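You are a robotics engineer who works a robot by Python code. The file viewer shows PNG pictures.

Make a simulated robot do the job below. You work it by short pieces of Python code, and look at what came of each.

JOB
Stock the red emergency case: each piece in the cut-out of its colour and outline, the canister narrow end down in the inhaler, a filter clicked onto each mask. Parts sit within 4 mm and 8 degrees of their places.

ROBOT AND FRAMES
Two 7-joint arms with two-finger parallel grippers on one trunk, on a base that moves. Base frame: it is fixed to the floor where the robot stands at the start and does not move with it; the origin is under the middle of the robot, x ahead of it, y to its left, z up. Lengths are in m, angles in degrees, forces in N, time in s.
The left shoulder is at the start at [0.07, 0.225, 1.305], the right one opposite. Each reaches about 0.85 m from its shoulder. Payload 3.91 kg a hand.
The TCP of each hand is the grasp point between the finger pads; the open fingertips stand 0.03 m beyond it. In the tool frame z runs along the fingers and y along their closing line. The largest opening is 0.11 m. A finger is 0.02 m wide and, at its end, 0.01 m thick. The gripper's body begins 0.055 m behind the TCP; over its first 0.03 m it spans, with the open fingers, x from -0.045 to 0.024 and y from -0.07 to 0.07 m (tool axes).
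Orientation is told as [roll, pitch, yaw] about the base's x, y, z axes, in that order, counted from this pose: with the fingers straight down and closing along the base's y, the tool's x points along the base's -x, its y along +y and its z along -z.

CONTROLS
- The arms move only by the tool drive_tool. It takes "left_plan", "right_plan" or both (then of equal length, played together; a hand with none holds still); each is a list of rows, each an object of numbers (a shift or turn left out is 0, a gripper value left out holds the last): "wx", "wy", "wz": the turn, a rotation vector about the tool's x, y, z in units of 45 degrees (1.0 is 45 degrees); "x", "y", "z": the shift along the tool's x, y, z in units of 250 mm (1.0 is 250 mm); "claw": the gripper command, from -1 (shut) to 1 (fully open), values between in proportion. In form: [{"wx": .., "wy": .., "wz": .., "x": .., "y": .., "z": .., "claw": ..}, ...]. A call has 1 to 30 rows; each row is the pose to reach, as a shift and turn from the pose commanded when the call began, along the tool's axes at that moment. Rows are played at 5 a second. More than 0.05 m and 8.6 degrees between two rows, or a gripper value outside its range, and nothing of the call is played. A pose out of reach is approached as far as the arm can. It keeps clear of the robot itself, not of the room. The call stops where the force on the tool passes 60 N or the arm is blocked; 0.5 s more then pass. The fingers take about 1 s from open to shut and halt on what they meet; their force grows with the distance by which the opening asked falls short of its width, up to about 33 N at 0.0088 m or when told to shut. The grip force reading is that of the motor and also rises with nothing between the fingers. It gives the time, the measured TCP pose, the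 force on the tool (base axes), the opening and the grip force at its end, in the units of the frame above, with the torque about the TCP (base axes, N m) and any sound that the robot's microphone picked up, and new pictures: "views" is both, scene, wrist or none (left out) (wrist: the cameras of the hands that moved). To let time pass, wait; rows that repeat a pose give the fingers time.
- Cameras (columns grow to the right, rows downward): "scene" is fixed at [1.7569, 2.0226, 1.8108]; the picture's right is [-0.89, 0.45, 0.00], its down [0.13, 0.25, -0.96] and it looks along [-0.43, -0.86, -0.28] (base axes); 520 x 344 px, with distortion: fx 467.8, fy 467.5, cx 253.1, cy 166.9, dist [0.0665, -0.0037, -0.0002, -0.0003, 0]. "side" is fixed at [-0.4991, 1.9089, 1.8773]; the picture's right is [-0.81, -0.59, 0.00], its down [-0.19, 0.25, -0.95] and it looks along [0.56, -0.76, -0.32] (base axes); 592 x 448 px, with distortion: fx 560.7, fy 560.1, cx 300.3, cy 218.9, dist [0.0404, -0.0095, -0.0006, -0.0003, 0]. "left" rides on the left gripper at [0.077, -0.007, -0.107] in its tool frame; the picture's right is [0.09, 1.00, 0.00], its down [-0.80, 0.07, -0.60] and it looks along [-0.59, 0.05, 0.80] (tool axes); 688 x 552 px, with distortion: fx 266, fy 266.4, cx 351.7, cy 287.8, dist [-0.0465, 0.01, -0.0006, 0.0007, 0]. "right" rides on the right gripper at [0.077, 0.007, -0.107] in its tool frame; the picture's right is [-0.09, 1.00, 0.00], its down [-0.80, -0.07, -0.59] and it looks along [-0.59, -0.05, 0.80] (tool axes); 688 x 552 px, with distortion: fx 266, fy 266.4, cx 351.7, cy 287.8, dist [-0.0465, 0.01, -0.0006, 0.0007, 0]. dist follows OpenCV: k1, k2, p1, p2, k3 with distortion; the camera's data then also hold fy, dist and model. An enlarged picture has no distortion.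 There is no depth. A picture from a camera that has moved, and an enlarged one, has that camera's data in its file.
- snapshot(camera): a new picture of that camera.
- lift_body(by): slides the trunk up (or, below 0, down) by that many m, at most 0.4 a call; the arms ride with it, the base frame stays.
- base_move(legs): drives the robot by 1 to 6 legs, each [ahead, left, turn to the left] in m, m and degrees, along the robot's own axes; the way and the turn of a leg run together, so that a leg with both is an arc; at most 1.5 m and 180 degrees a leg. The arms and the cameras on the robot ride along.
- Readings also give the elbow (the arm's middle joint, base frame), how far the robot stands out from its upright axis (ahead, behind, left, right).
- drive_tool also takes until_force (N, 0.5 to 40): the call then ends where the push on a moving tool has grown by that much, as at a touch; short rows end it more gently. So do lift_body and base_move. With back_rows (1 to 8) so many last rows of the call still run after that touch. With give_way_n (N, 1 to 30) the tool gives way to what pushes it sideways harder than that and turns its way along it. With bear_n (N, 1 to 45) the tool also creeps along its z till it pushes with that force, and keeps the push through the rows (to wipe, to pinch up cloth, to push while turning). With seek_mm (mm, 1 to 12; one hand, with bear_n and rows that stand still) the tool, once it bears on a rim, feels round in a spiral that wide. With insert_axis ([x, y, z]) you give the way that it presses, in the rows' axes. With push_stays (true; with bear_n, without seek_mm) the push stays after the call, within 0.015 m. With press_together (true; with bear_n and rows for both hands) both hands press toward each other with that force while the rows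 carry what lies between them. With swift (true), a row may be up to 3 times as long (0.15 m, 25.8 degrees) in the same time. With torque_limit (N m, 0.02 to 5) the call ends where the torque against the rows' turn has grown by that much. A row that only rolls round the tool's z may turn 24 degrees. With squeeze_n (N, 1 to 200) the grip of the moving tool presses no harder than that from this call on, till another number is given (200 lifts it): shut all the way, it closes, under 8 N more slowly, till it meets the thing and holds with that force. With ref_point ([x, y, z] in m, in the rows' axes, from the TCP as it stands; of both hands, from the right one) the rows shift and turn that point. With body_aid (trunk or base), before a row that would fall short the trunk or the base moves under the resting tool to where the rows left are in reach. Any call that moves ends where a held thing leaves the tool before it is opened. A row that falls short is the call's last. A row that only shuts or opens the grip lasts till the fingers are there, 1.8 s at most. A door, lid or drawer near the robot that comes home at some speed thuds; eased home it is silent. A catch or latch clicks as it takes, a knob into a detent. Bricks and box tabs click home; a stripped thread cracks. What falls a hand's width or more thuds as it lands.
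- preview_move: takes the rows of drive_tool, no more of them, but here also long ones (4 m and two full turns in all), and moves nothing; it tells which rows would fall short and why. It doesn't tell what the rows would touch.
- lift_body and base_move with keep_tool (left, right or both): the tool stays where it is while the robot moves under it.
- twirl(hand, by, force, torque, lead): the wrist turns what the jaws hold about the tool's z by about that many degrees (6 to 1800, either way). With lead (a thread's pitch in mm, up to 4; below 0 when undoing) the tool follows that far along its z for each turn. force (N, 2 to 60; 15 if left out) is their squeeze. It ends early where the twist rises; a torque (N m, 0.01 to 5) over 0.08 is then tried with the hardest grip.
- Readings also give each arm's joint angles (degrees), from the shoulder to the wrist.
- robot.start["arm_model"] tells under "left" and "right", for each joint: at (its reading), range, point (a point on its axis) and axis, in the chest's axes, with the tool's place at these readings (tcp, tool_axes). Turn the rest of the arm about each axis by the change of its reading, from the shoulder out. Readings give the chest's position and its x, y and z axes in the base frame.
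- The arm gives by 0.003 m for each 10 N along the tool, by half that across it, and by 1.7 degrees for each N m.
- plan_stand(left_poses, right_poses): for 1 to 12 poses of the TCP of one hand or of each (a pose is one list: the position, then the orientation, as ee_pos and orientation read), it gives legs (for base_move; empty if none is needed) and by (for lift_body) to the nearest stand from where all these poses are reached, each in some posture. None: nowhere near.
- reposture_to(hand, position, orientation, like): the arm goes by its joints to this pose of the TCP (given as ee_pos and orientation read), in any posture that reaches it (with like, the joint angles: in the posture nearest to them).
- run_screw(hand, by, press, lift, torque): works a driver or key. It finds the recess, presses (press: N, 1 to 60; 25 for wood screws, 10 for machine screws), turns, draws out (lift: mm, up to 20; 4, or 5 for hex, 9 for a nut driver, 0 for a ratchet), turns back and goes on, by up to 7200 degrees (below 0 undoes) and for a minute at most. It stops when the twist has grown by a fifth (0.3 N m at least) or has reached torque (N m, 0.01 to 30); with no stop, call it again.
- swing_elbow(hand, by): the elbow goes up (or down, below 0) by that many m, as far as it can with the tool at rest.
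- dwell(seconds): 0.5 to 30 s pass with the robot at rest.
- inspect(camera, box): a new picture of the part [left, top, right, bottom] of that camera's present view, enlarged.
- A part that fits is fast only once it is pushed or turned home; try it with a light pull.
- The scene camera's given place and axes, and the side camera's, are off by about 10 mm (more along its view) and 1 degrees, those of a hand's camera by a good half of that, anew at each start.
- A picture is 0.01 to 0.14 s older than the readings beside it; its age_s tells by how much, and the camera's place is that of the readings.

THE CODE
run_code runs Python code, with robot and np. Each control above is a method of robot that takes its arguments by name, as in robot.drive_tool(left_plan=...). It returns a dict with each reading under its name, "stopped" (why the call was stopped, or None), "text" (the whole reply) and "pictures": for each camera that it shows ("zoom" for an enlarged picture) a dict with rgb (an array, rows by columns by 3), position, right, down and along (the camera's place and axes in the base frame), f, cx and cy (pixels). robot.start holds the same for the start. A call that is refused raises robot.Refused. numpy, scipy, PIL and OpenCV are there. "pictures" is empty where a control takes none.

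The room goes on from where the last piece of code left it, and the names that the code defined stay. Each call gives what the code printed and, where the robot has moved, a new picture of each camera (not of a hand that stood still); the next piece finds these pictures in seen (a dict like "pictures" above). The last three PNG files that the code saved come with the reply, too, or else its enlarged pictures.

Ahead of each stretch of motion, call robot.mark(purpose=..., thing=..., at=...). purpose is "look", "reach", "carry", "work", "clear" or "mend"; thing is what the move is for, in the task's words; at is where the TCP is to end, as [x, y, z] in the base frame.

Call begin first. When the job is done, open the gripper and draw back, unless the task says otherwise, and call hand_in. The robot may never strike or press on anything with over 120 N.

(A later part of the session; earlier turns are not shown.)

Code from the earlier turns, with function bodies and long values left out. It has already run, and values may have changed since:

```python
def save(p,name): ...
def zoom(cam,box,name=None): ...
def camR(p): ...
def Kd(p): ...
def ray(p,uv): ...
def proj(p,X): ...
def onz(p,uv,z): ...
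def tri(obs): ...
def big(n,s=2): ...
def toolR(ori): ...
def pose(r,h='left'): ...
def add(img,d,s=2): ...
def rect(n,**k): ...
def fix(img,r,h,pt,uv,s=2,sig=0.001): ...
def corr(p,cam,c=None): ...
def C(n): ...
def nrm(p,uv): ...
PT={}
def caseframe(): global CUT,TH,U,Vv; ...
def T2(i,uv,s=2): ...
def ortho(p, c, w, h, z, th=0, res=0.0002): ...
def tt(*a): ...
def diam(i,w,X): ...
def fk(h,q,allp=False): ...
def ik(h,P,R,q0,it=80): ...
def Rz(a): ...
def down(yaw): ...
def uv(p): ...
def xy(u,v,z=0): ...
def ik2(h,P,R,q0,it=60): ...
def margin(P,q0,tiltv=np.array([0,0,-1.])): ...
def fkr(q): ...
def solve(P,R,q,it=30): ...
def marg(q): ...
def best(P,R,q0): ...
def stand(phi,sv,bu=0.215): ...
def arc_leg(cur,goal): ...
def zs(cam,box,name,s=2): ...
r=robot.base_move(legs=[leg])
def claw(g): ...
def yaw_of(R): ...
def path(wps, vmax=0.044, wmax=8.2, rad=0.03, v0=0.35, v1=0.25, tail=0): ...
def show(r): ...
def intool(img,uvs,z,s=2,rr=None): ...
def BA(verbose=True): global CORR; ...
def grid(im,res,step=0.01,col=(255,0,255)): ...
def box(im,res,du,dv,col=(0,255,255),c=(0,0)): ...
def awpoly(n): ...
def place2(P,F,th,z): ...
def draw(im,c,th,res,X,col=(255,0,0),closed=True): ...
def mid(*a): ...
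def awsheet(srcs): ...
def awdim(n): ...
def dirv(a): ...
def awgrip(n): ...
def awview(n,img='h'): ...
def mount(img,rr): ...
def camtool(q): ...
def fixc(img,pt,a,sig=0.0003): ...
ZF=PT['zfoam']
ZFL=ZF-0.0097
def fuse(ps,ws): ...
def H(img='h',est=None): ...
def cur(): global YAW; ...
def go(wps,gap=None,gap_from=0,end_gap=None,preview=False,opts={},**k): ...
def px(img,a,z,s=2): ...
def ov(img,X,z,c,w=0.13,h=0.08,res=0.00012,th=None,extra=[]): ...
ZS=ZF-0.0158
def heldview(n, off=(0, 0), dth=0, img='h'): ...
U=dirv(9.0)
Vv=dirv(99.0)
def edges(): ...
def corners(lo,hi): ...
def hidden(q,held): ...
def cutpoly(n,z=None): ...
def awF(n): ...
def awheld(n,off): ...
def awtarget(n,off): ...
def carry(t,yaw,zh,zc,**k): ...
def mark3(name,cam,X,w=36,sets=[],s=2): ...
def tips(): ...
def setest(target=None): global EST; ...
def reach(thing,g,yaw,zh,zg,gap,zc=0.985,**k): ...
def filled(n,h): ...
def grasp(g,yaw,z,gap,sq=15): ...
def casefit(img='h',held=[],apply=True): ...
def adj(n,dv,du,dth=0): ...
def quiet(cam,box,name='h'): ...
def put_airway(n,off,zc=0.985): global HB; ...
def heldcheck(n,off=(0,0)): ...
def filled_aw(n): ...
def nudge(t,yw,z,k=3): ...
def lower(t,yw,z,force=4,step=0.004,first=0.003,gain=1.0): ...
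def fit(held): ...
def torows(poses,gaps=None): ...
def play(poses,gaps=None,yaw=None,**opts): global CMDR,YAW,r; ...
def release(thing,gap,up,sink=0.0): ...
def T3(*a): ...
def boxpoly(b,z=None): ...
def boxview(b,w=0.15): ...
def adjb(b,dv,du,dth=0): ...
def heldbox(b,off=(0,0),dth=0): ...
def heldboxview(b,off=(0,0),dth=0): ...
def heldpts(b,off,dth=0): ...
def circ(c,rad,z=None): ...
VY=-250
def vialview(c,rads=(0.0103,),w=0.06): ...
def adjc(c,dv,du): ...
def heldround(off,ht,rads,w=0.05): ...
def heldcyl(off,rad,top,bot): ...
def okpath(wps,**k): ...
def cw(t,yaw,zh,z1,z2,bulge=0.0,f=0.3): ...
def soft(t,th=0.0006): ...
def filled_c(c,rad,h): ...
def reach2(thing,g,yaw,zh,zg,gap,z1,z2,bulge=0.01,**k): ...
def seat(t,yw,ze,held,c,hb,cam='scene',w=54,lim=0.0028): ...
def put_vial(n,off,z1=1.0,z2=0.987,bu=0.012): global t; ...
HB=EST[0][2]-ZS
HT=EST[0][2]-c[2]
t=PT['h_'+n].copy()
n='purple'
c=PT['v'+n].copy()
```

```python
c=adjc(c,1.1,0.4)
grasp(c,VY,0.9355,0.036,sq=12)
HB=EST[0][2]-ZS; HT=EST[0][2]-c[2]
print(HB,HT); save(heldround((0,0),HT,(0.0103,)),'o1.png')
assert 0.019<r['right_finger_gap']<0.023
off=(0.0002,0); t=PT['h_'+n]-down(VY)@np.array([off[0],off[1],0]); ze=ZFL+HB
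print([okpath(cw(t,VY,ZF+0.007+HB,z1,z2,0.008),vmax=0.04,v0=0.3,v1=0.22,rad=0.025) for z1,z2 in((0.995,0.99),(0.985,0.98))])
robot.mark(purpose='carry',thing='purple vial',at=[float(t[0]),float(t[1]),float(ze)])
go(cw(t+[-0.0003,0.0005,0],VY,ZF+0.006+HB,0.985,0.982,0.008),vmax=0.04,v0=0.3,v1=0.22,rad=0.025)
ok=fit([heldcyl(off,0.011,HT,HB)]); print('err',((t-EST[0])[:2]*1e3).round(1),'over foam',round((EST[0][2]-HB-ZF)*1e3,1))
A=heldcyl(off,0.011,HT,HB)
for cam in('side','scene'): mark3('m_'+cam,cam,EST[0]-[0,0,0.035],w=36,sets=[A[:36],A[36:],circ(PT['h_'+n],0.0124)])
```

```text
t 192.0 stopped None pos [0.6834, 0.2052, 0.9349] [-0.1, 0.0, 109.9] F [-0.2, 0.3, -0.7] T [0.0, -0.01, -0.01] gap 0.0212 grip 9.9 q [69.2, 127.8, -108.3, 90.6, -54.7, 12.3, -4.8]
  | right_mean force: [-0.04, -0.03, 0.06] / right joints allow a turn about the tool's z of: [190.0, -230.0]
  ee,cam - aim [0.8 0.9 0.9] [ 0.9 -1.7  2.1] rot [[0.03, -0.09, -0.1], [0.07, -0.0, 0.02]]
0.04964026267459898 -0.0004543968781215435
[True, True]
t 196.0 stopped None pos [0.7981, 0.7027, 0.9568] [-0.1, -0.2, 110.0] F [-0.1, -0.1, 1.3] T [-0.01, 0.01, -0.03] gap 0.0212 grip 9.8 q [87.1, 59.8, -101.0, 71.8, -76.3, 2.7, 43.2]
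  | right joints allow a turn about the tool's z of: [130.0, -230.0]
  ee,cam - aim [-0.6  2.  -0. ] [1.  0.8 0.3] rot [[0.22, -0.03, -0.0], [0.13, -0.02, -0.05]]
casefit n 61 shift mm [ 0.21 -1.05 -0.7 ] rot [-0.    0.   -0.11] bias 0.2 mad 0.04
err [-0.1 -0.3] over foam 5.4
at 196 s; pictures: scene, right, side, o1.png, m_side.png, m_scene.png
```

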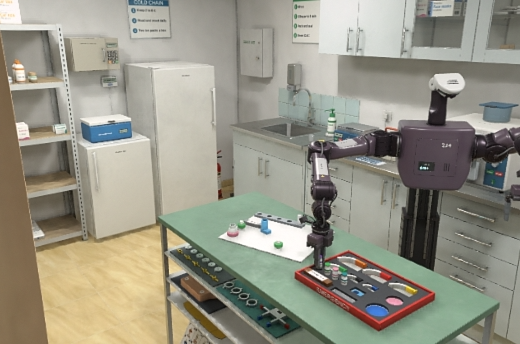

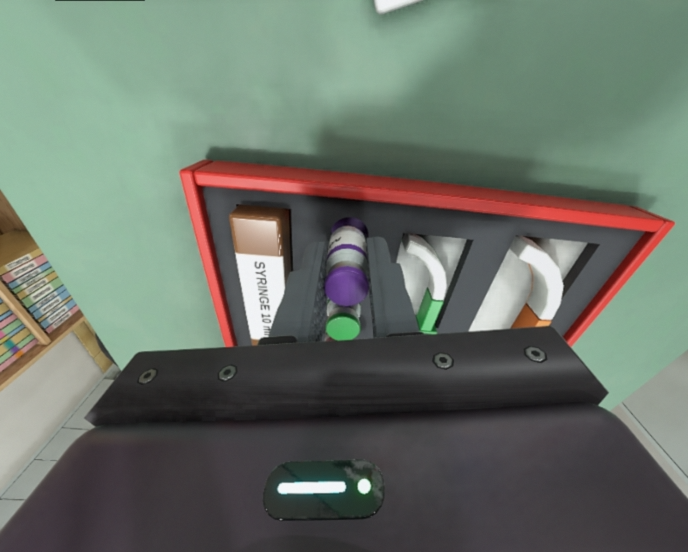

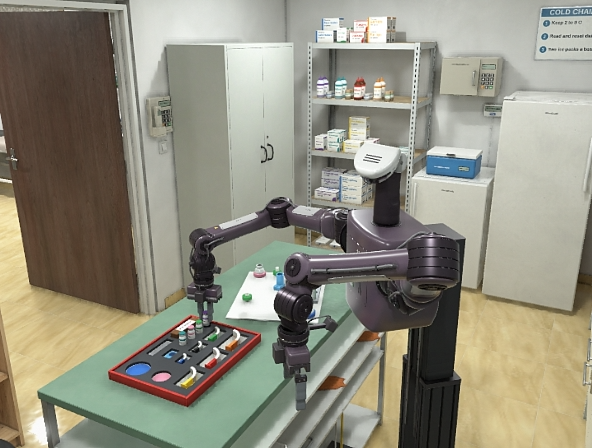

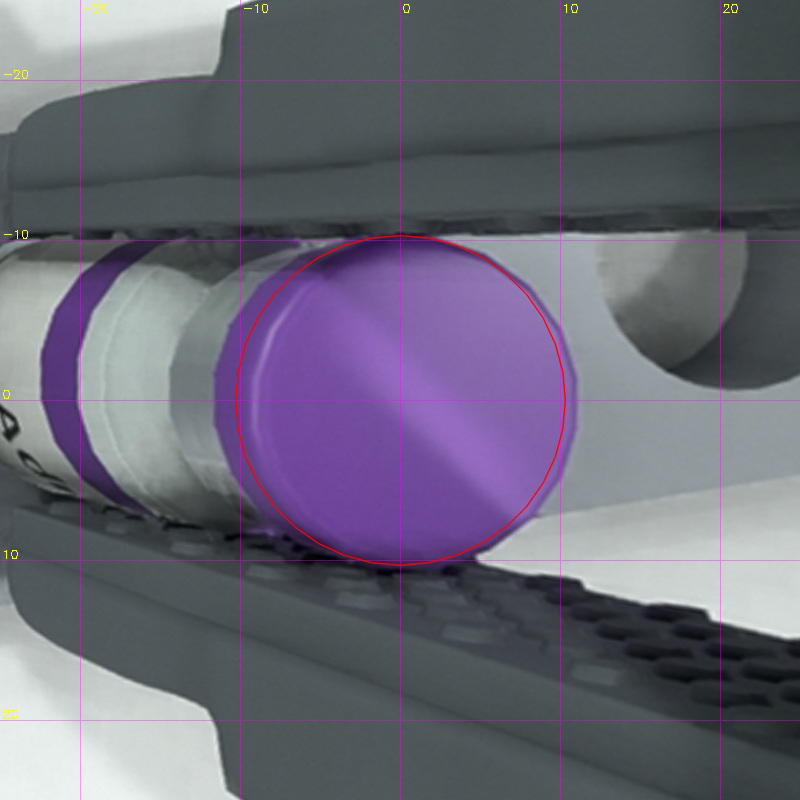

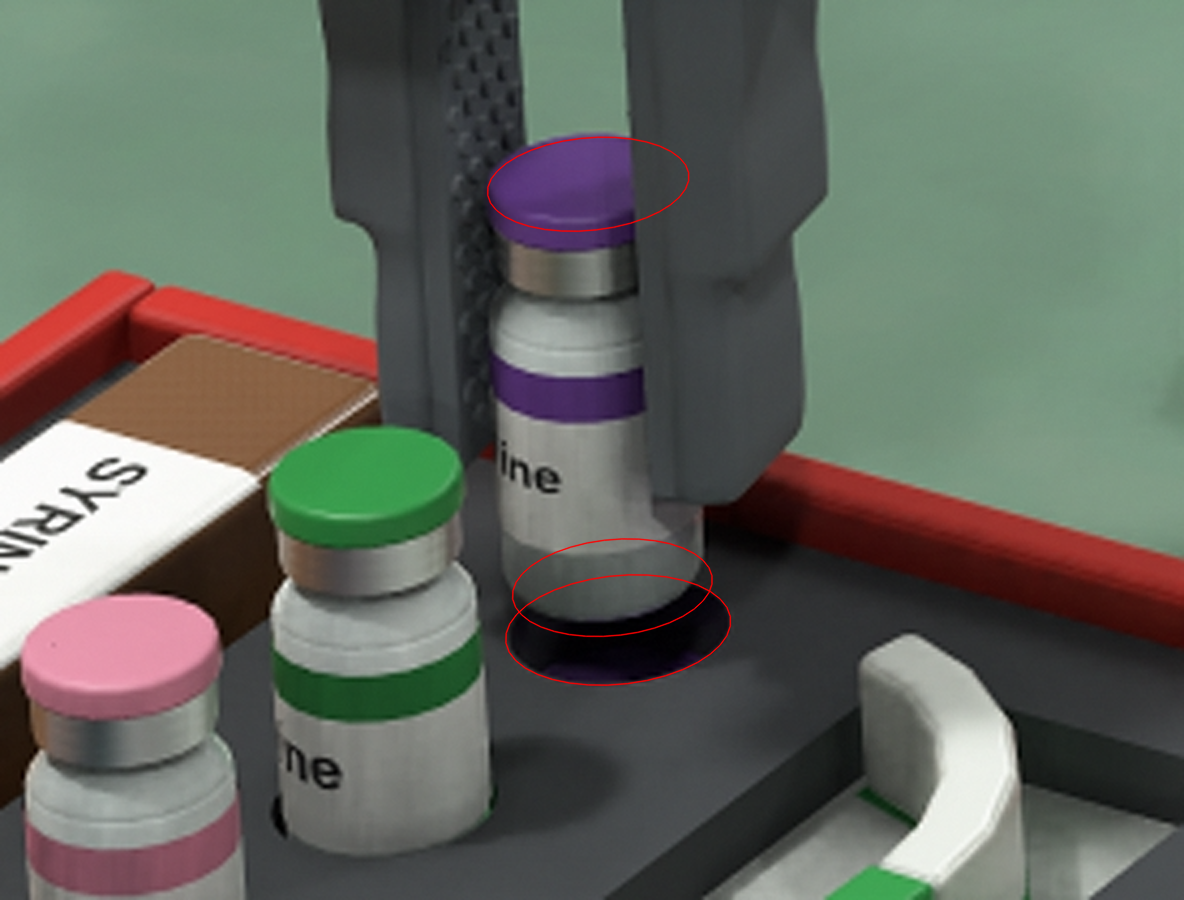

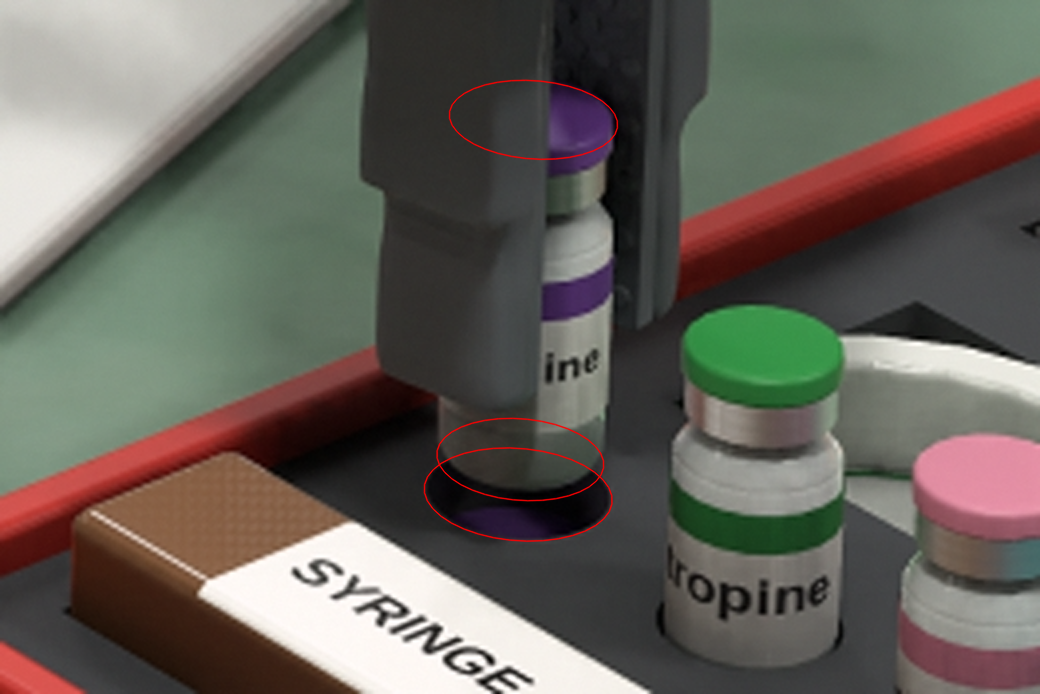

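```python
lower(EST[0]+np.array([-0.0003,-0.0012,0]),VY,ze-0.0012,first=0.004)
fit([heldcyl(off,0.011,HT,HB)]); print('bottom over floor',round((EST[0][2]-HB-ZFL)*1e3,1))
mark3('h','side',t+[0,0,0.015],w=40)
```

```text
t 197.6 stopped None pos [0.7975, 0.7015, 0.9407] [-0.2, -0.1, 110.1] F [-0.1, -0.3, 0.9] T [0.02, 0.01, 0.05] gap 0.0212 grip 9.9 q [87.5, 59.3, -105.2, 71.8, -72.7, 4.0, 44.0]
  | right joints allow a turn about the tool's z of: [130.0, -230.0]
  ee,cam - aim [-1.4  2.3  0.8] [-0.1  1.3  1.3] rot [[0.16, -0.15, 0.1], [0.15, -0.09, -0.09]]
casefit n 45 shift mm [-0.23 -1.62 -0.2 ] rot [-0.    0.01 -0.09] bias 0.2 mad 0.03
bottom over floor -0.7
at 198 s; pictures: scene, right, side, h.png
```

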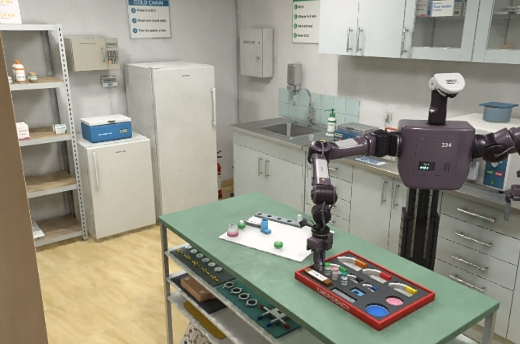

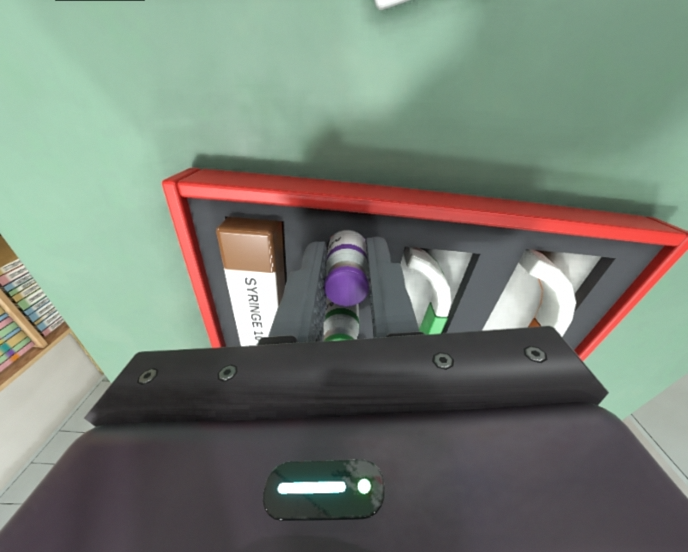

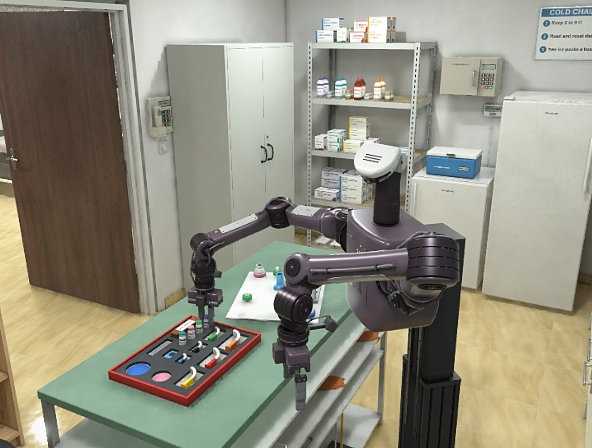

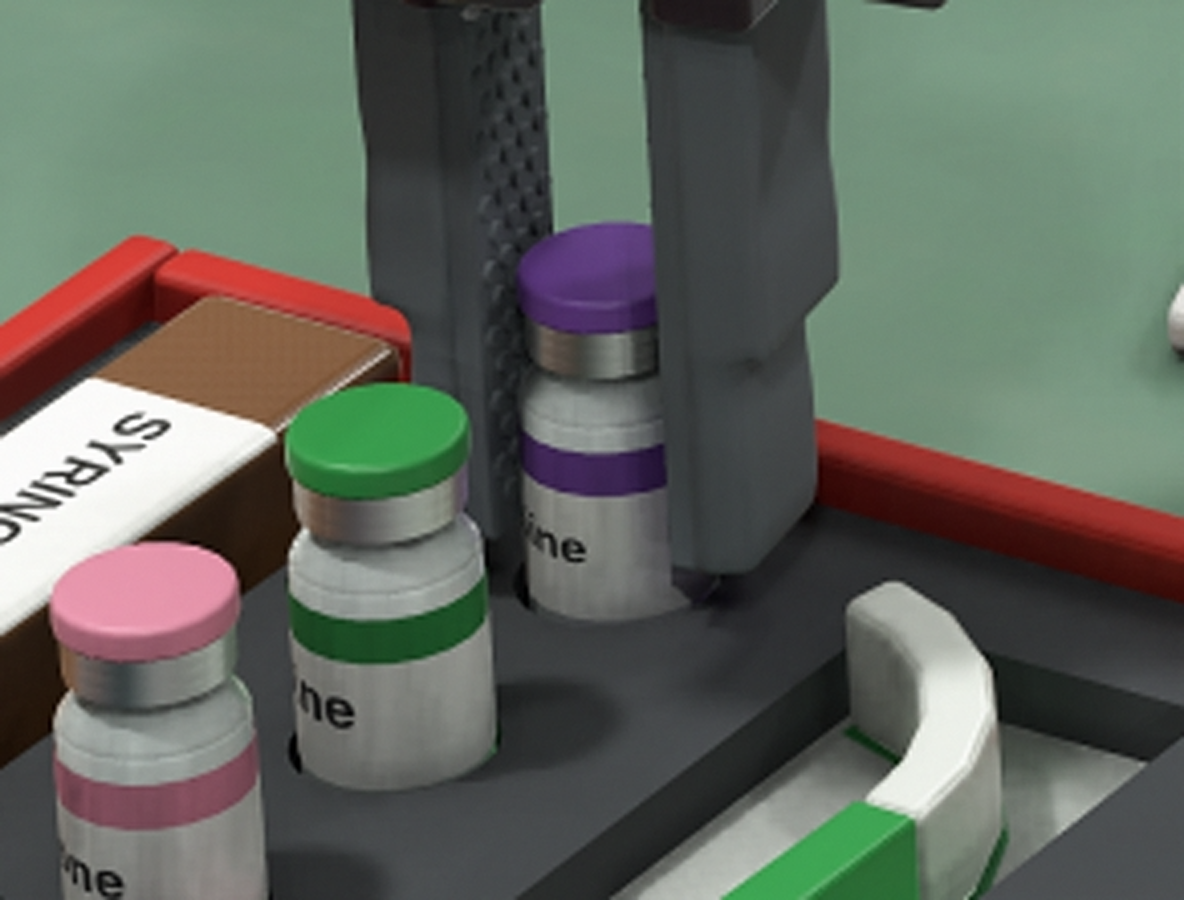

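```python
release('purple vial',0.033,0.048); filled_c(t,0.012,0.05)
for dv in (0,-0.015,-0.025):
    tg=CUT['grey']['c']+dv*Vv
    poses,Q=path([(tg[0]-0.01,tg[1]-0.02,1.0,-261),(tg[0],tg[1],0.97,-261),(tg[0],tg[1],0.935,-261)])
    print(dv,robot.preview_move(right_plan=torows(poses))['text'])
```

```text
t 200.0 stopped None pos [0.7957, 0.6997, 0.9883] [-0.2, -0.2, 110.0] F [0.0, -0.2, -0.1] T [-0.04, -0.01, 0.01] gap 0.0331 grip 0.2 q [97.0, 60.7, -110.2, 75.7, -76.7, 6.6, 46.0]
  | right joints allow a turn about the tool's z of: [130.0, -220.0]
  ee,cam - aim [-2.6  1.  -0.1] [-3.1  1.2  0.5] rot [[0.23, -0.1, 0.0], [0.1, -0.24, -0.04]]
0 right hand would fall short: row 6, 7, 8 (row 6: joint 3 at its end (1 is at the shoulder); short by 0.021 m and 0.0 degrees; another posture of the arm reaches the last pose; with body_aid the robot looks for a place from which the rows are in reach)
-0.015 right hand would fall short: row 6, 7, 8 (row 6: joint 3 at its end (1 is at the shoulder); short by 0.009 m and 0.0 degrees; another posture of the arm reaches the last pose; with body_aid the robot looks for a place from which the rows are in reach)
-0.025 right hand would fall short: row 7, 8 (row 7: joint 3 at its end (1 is at the shoulder); short by 0.01 m and 0.0 degrees; another posture of the arm reaches the last pose; with body_aid the robot looks for a place from which the rows are in reach)
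at 200 s; pictures: scene, right, side
```

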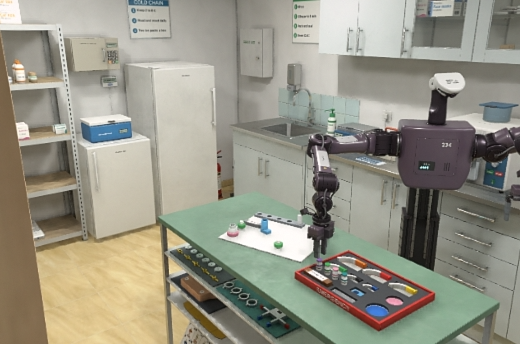

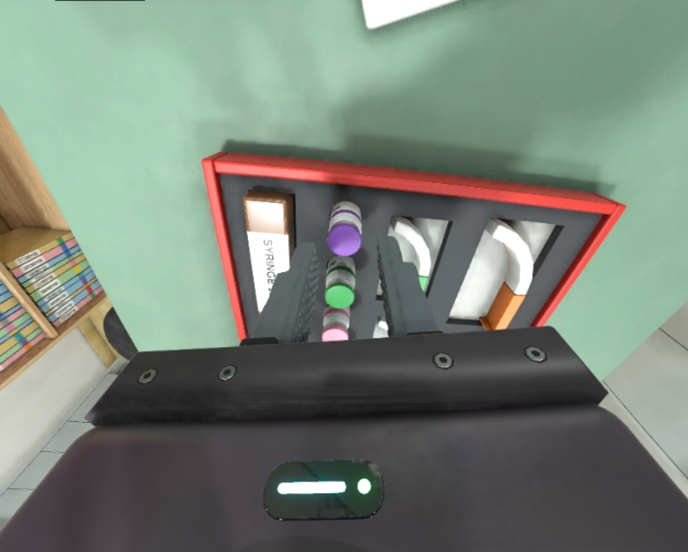

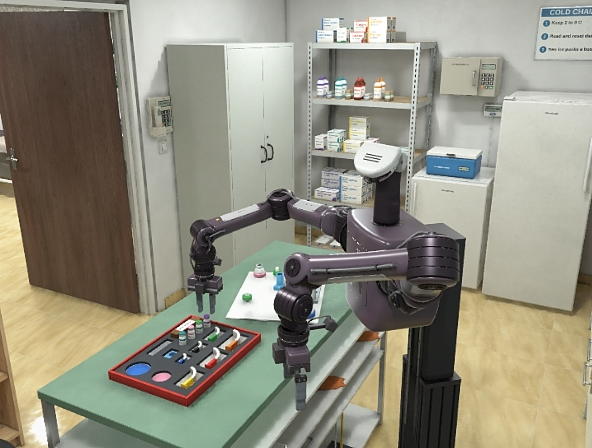

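```python
tg=CUT['inh']['c']-0.009*Vv
poses,Q=path([(tg[0],tg[1]-0.05,1.045,-261),(tg[0],tg[1],1.045,-261),(tg[0],tg[1],0.95,-261)])
print(robot.preview_move(right_plan=torows(poses))['text'])
INH=dict(c=PT['inh'].copy(),th=15.0,du=0.0295,dv=0.048,h=0.0155,o=0.009)
def inhpoly(b,z):
    return boxpoly(dict(b,c=b['c']+b['o']*dirv(b['th']+90)),z)
ims=[]
for s in ('p1','p4','r1'):
    z=ZS+INH['h']; im,_=ortho(C(s),INH['c'],0.09,0.07,z,15,0.0002); im=grid(im,0.0002); draw(im,INH['c'],15,0.0002,inhpoly(INH,z)); draw(im,INH['c'],15,0.0002,circ(INH['c'],0.015,z)); ims.append(im)
save(np.hstack(ims),'o1.png'); print(INH)
```

```text
every row is in reach
{'c': array([0.8063, 0.2798, 0.9481]), 'th': 15.0, 'du': 0.0295, 'dv': 0.048, 'h': 0.0155, 'o': 0.009}
at 200 s; pictures: scene, side, o1.png
```

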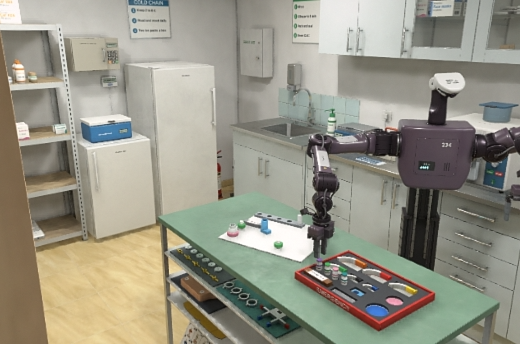

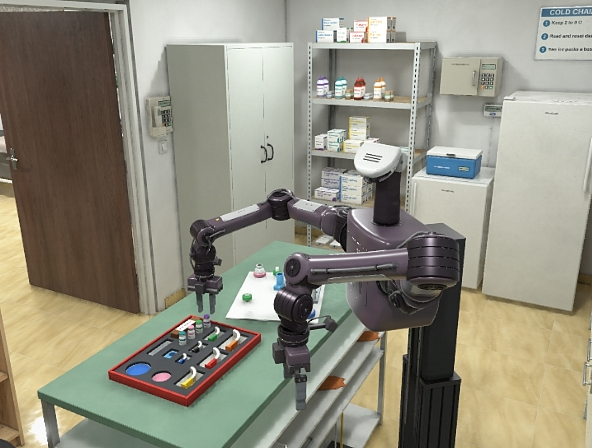

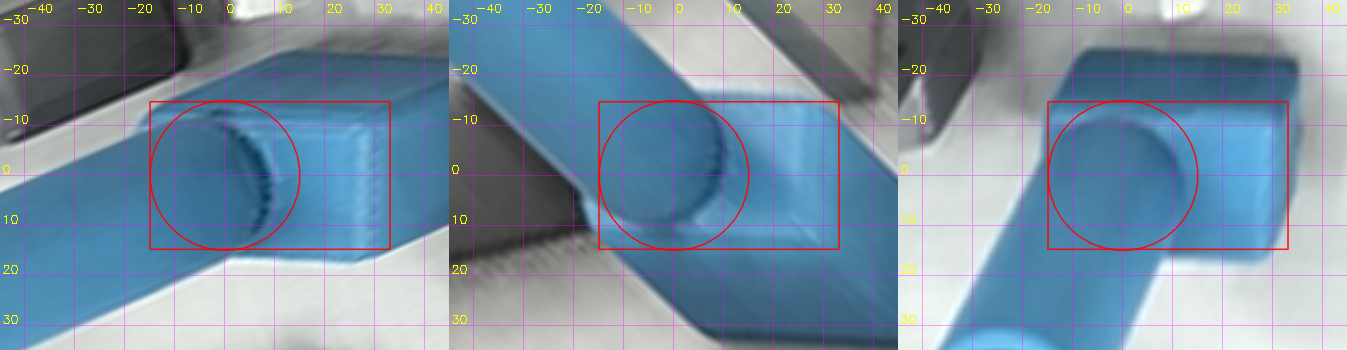

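```python
INH.update(th=13.5,h=0.0185); c=INH['c'].copy()
reach2('inhaler',c,INH['th']-270,0.993,0.947,0.046,0.993,0.997,bulge=0.0)
quiet('right',[270,160,430,340]); a=vialview(c,(0.015,0.0117),0.06)
z=ZS+INH['h']; b2=ov('h',[inhpoly(INH,z),inhpoly(INH,z)],z,c,w=0.08,h=0.06,res=0.06/800,th=INH['th'])
save(a,'o1.png'); save(b2,'o2.png')
```

```text
t 203.0 stopped None pos [0.8076, 0.2797, 0.9925] [-0.1, 0.3, 103.5] F [1.0, 0.7, 0.0] T [-0.03, 0.01, 0.0] gap 0.0464 grip 0.0 q [72.6, 108.3, -90.5, 71.3, -75.3, 10.3, 1.5]
  | right joints allow a turn about the tool's z of: [170.0, -180.0]
  ee,cam - aim [ 1.3 -0.1  1. ] [ 2.8 -2.2  0.6] rot [[-0.27, -0.17, 0.0], [-0.16, 0.01, 0.05]]
at 203 s; pictures: scene, right, side, o1.png, o2.png
```

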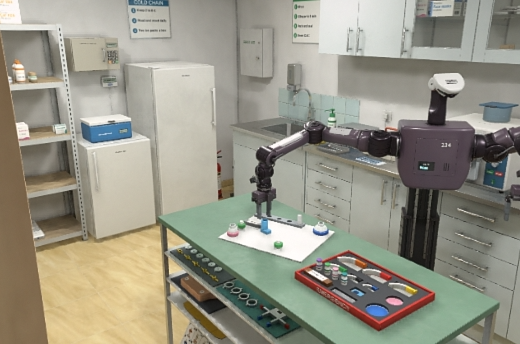

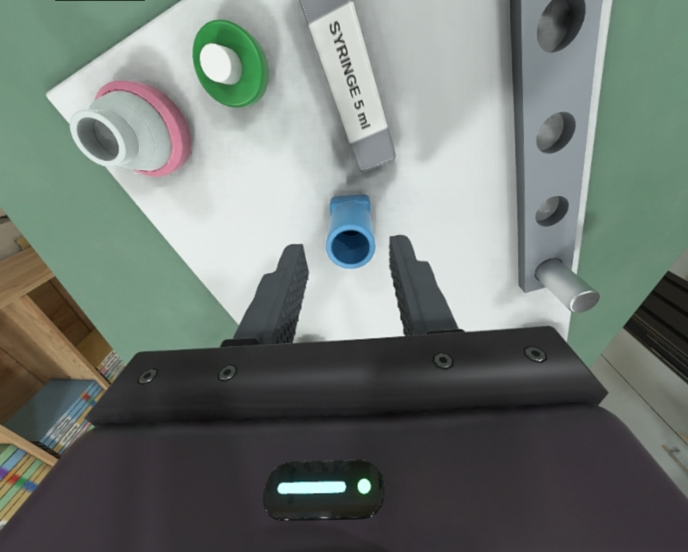

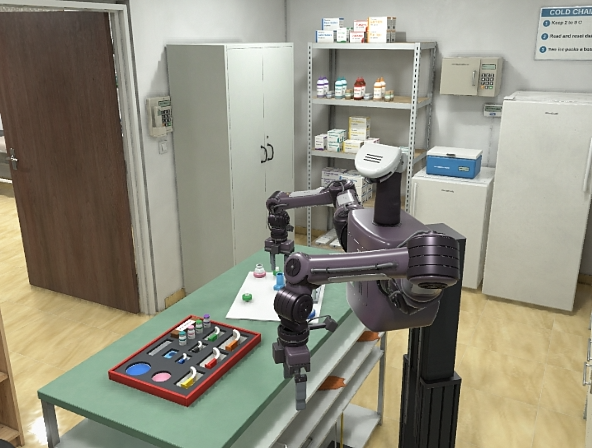

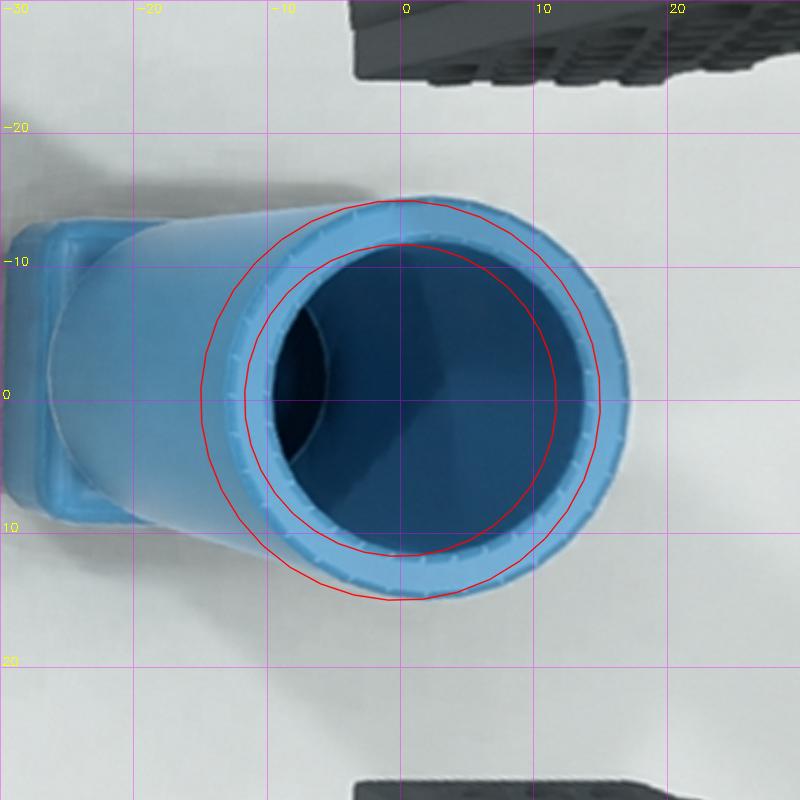

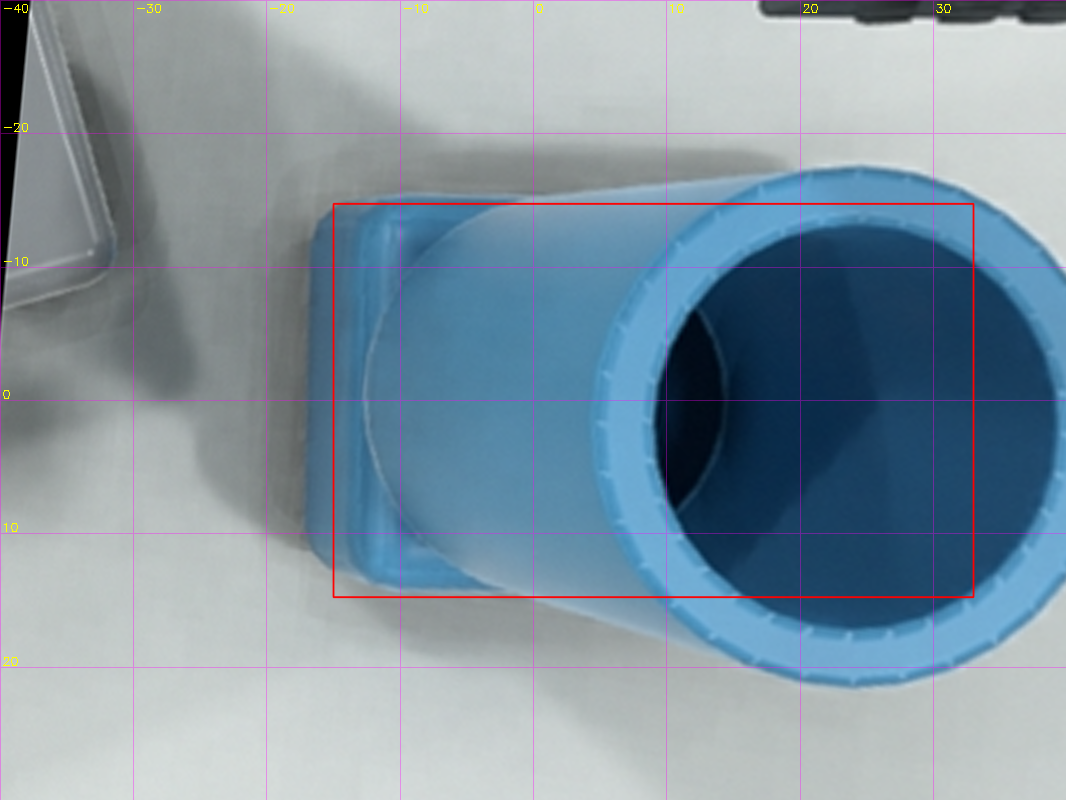

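```python
c=adjc(c,2.0,-0.2)
grasp(c,INH['th']-270,0.944,0.046,sq=15)
HB=EST[0][2]-ZS; HT=EST[0][2]-c[2]
print(HB,HT); save(heldround((0,0),HT,(0.015,0.0117),0.06),'o1.png')
t=CUT['inh']['c']-0.009*Vv
def cw2(t,yaw,zh,z0,z1,z2,bulge,f1=0.3,f2=0.55):
    p,R,y=cur(); d=np.array([t[0]-p[0],t[1]-p[1],0]); a=p+f1*d+bulge*U; b=p+f2*d+bulge*U
    return [(p[0],p[1],z0,y),(a[0],a[1],z1,y+f1*(yaw-y)),(b[0],b[1],z2,y+f2*(yaw-y)),(t[0],t[1],z2,yaw),(t[0],t[1],zh,yaw)]
for z0,z1,z2 in ((0.985,0.995,1.015),(0.985,1.005,1.015),(0.975,0.985,1.015)):
    print(z0,z1,z2,[okpath(cw2(t,-261,ZF+0.007+HB,z0,z1,z2,bu),vmax=vm,v0=0.3,v1=0.22,rad=0.025) for bu in(-0.03,-0.015) for vm in(0.044,0.038)])
```

```text
t 206.2 stopped None pos [0.8063, 0.2831, 0.9417] [0.1, -0.3, 103.5] F [0.1, -0.1, 0.1] T [-0.02, -0.03, -0.01] gap 0.0292 grip 12.7 q [68.0, 105.1, -97.7, 70.9, -63.9, 14.8, 5.9]
  | right_mean force: [-0.43, 0.16, 0.05] / right joints allow a turn about the tool's z of: [170.0, -190.0]
  ee,cam - aim [ 0.7  1.4 -0.8] [ 2.   1.9 -1.5] rot [[0.27, 0.17, 0.0], [0.32, 0.19, 0.01]]
0.056358632758904514 -0.0048709416302307185
0.985 0.995 1.015 [False, False, True, True]
0.985 1.005 1.015 [False, False, False, False]
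0.975 0.985 1.015 [True, True, True, True]
at 206 s; pictures: scene, right, side, o1.png
```

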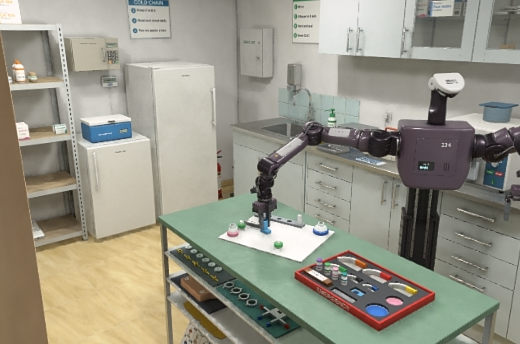

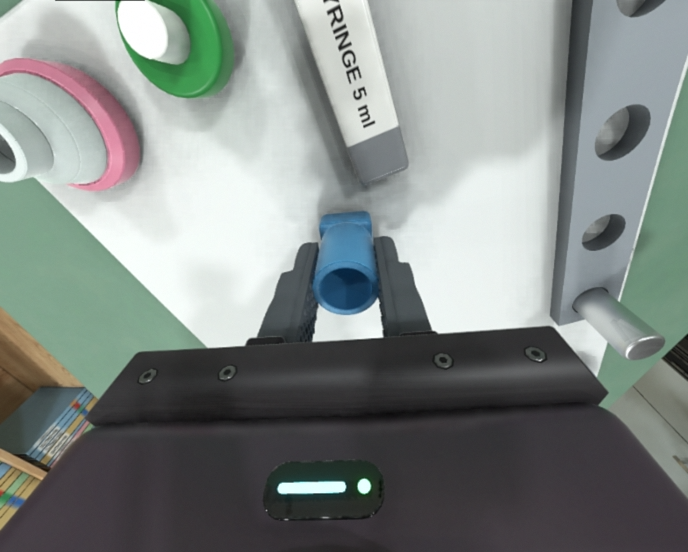

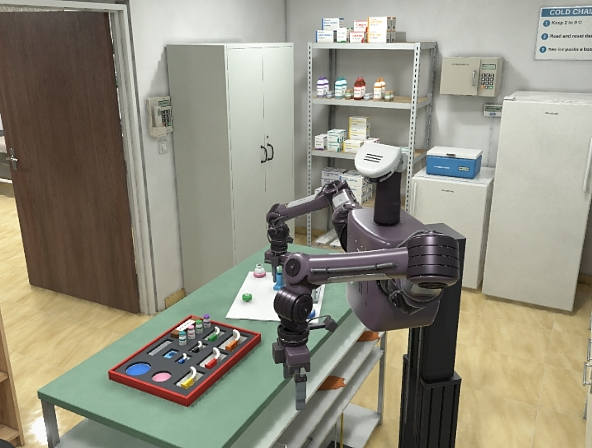

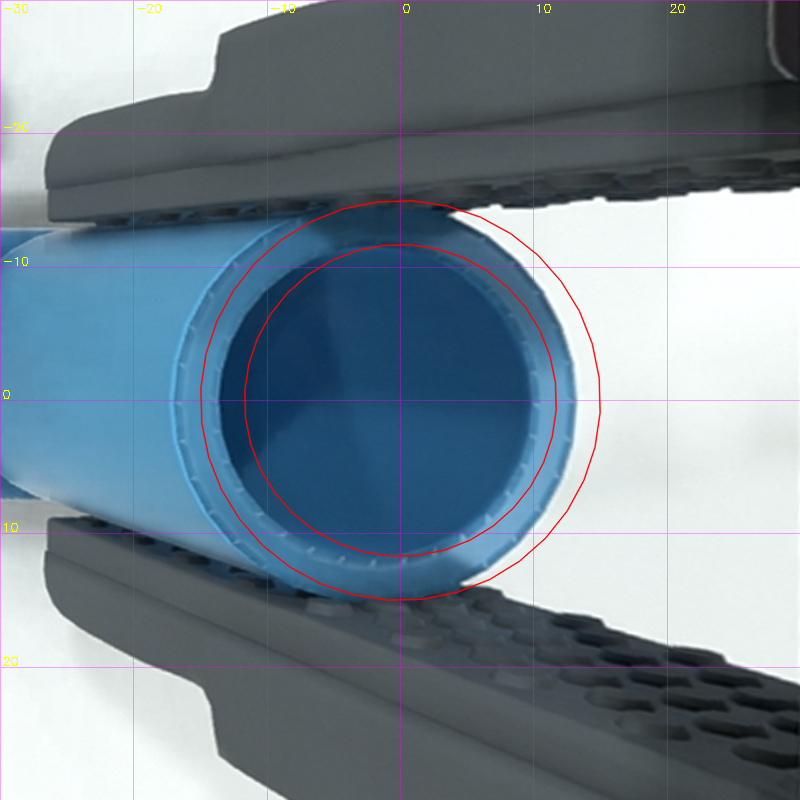

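```python
off=(0.0015,0); t=CUT['inh']['c']-0.009*Vv-down(-261)@np.array([off[0],off[1],0]); ze=ZFL+HB
robot.mark(purpose='carry',thing='inhaler',at=[float(t[0]),float(t[1]),float(ze)])
go(cw2(t+[-0.0005,0.0005,0],-261,ZF+0.006+HB,0.975,0.984,1.015,-0.022),vmax=0.04,v0=0.3,v1=0.22,rad=0.025)
def heldinh(off,dth=0):
    p,R,y=cur(); c=p+R@np.array([off[0],off[1],HB]); b=dict(INH,c=c,th=y-90+dth)
    return [inhpoly(b,c[2]),inhpoly(b,c[2]+INH['h']),circ(p+R@np.array([off[0],off[1],HT]),0.015)]
ok=fit([np.vstack(heldinh(off))]); print('err',((t-EST[0])[:2]*1e3).round(1),'over foam',round((EST[0][2]-HB-ZF)*1e3,1))
A=heldinh(off)
for cam in('side','scene'): mark3('m_'+cam,cam,EST[0]-[0,0,0.04]+0.008*Vv,w=40,sets=[A[0],A[2],cutpoly('inh')])
```

```text
t 211.4 stopped None pos [0.7665, 0.8878, 0.961] [0.0, 0.1, 99.0] F [0.5, -0.2, -0.1] T [0.02, 0.01, 0.04] gap 0.0292 grip 13.0 q [91.3, 22.2, -119.1, 40.0, -71.4, 22.1, 62.9]
  | right joints allow a turn about the tool's z of: [120.0, -250.0]
  ee,cam - aim [-3.   4.4 -2.5] [-2.   3.4 -1.3] rot [[-0.1, -0.02, -0.0], [-0.15, -0.17, -0.02]]
casefit n 189 shift mm [ 0.08 -1.18  0.47] rot [-0.01 -0.08 -0.02] bias 0.19 mad 0.1
err [ 1.9 -1.7] over foam 5.3
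at 211 s; pictures: scene, right, side, m_side.png, m_scene.png
```

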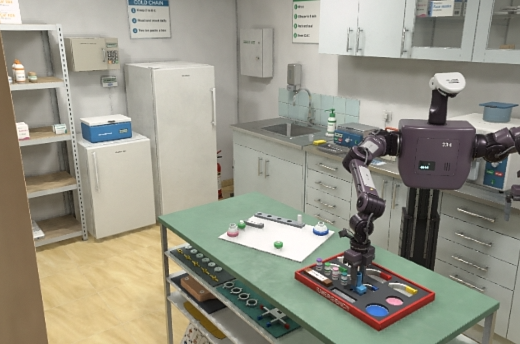

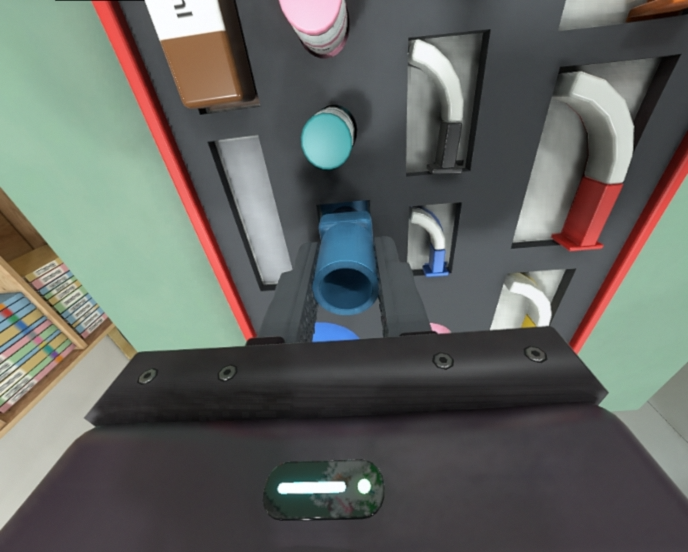

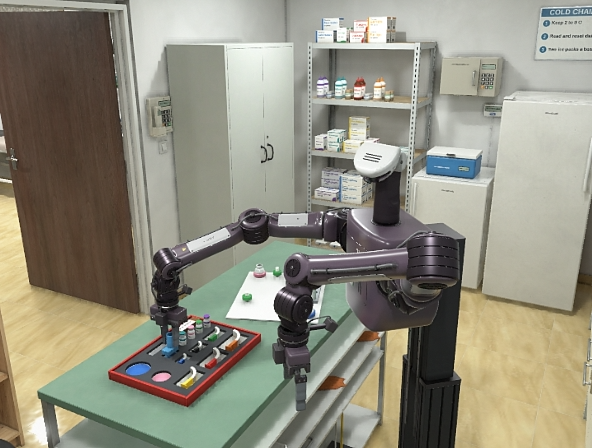

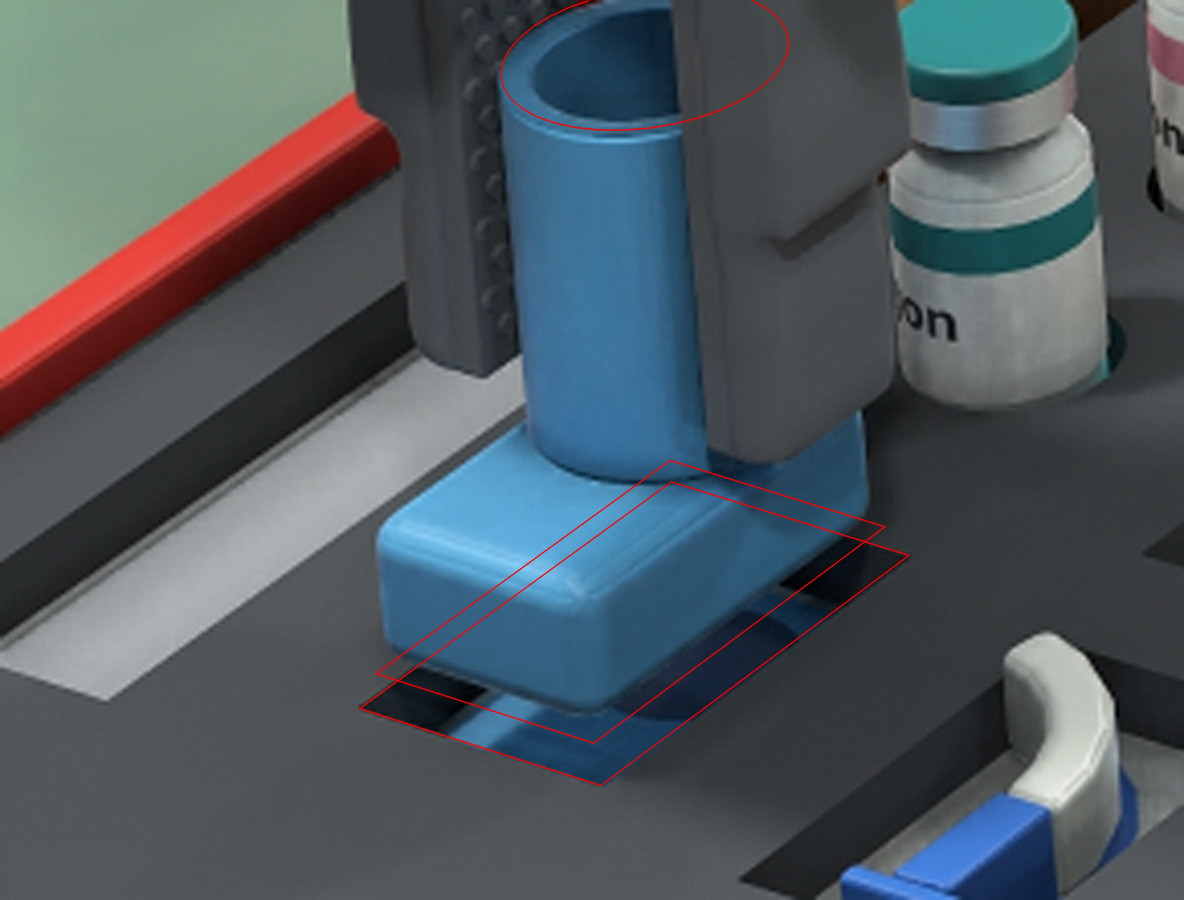

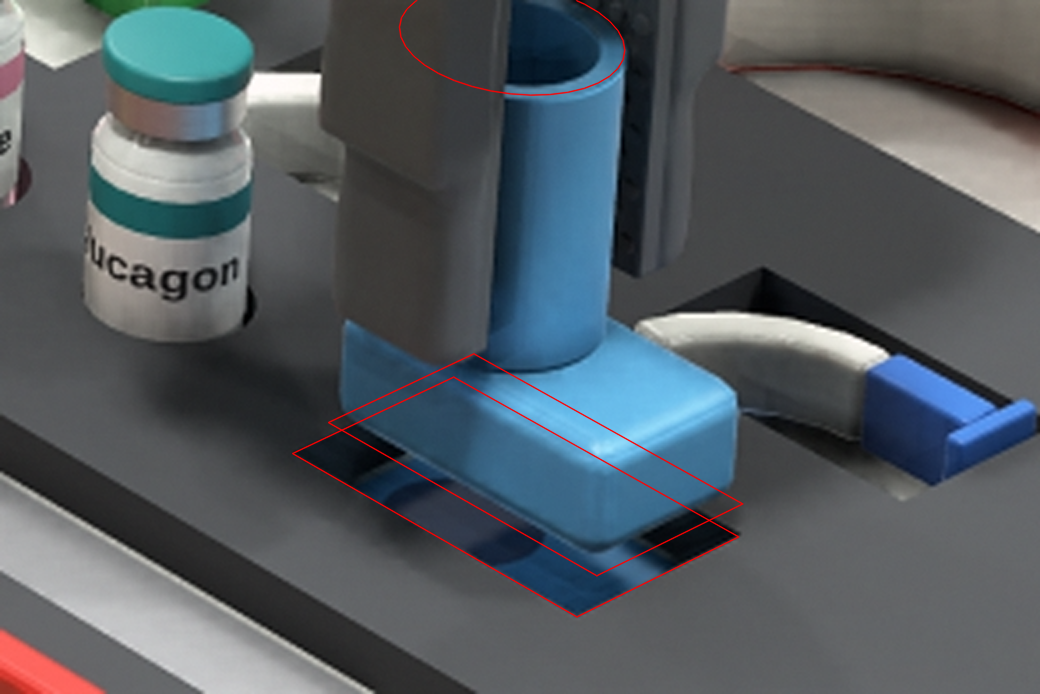

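```python
t=t+np.array([0,-0.0004,0])
lower(soft(t,0.0005),-261,ze+0.0002,first=0.003)
fit([np.vstack(heldinh(off))]); print('err',((t-EST[0])[:2]*1e3).round(1),'bottom over floor',round((EST[0][2]-HB-ZFL)*1e3,1))
mark3('h','side',CUT['inh']['c']+[0,0,0.015],w=44)
```

```text
t 213.5 stopped None pos [0.7689, 0.8856, 0.9482] [0.0, 0.1, 99.0] F [0.7, -2.0, 0.1] T [-0.03, -0.02, 0.02] gap 0.0292 grip 12.7 q [89.5, 21.8, -119.2, 38.6, -70.1, 22.0, 62.5]
  | right joints allow a turn about the tool's z of: [130.0, -250.0]
  ee,cam - aim [-0.6  2.6  0.2] [0.3 0.1 0.8] rot [[-0.1, -0.02, -0.0], [-0.07, -0.11, -0.0]]
casefit n 168 shift mm [ 0.65 -1.99  0.3 ] rot [-0.02 -0.12 -0.07] bias 0.2 mad 0.08
err [-0.1  0.8] bottom over floor 0.8
at 214 s; pictures: scene, right, side, h.png
```

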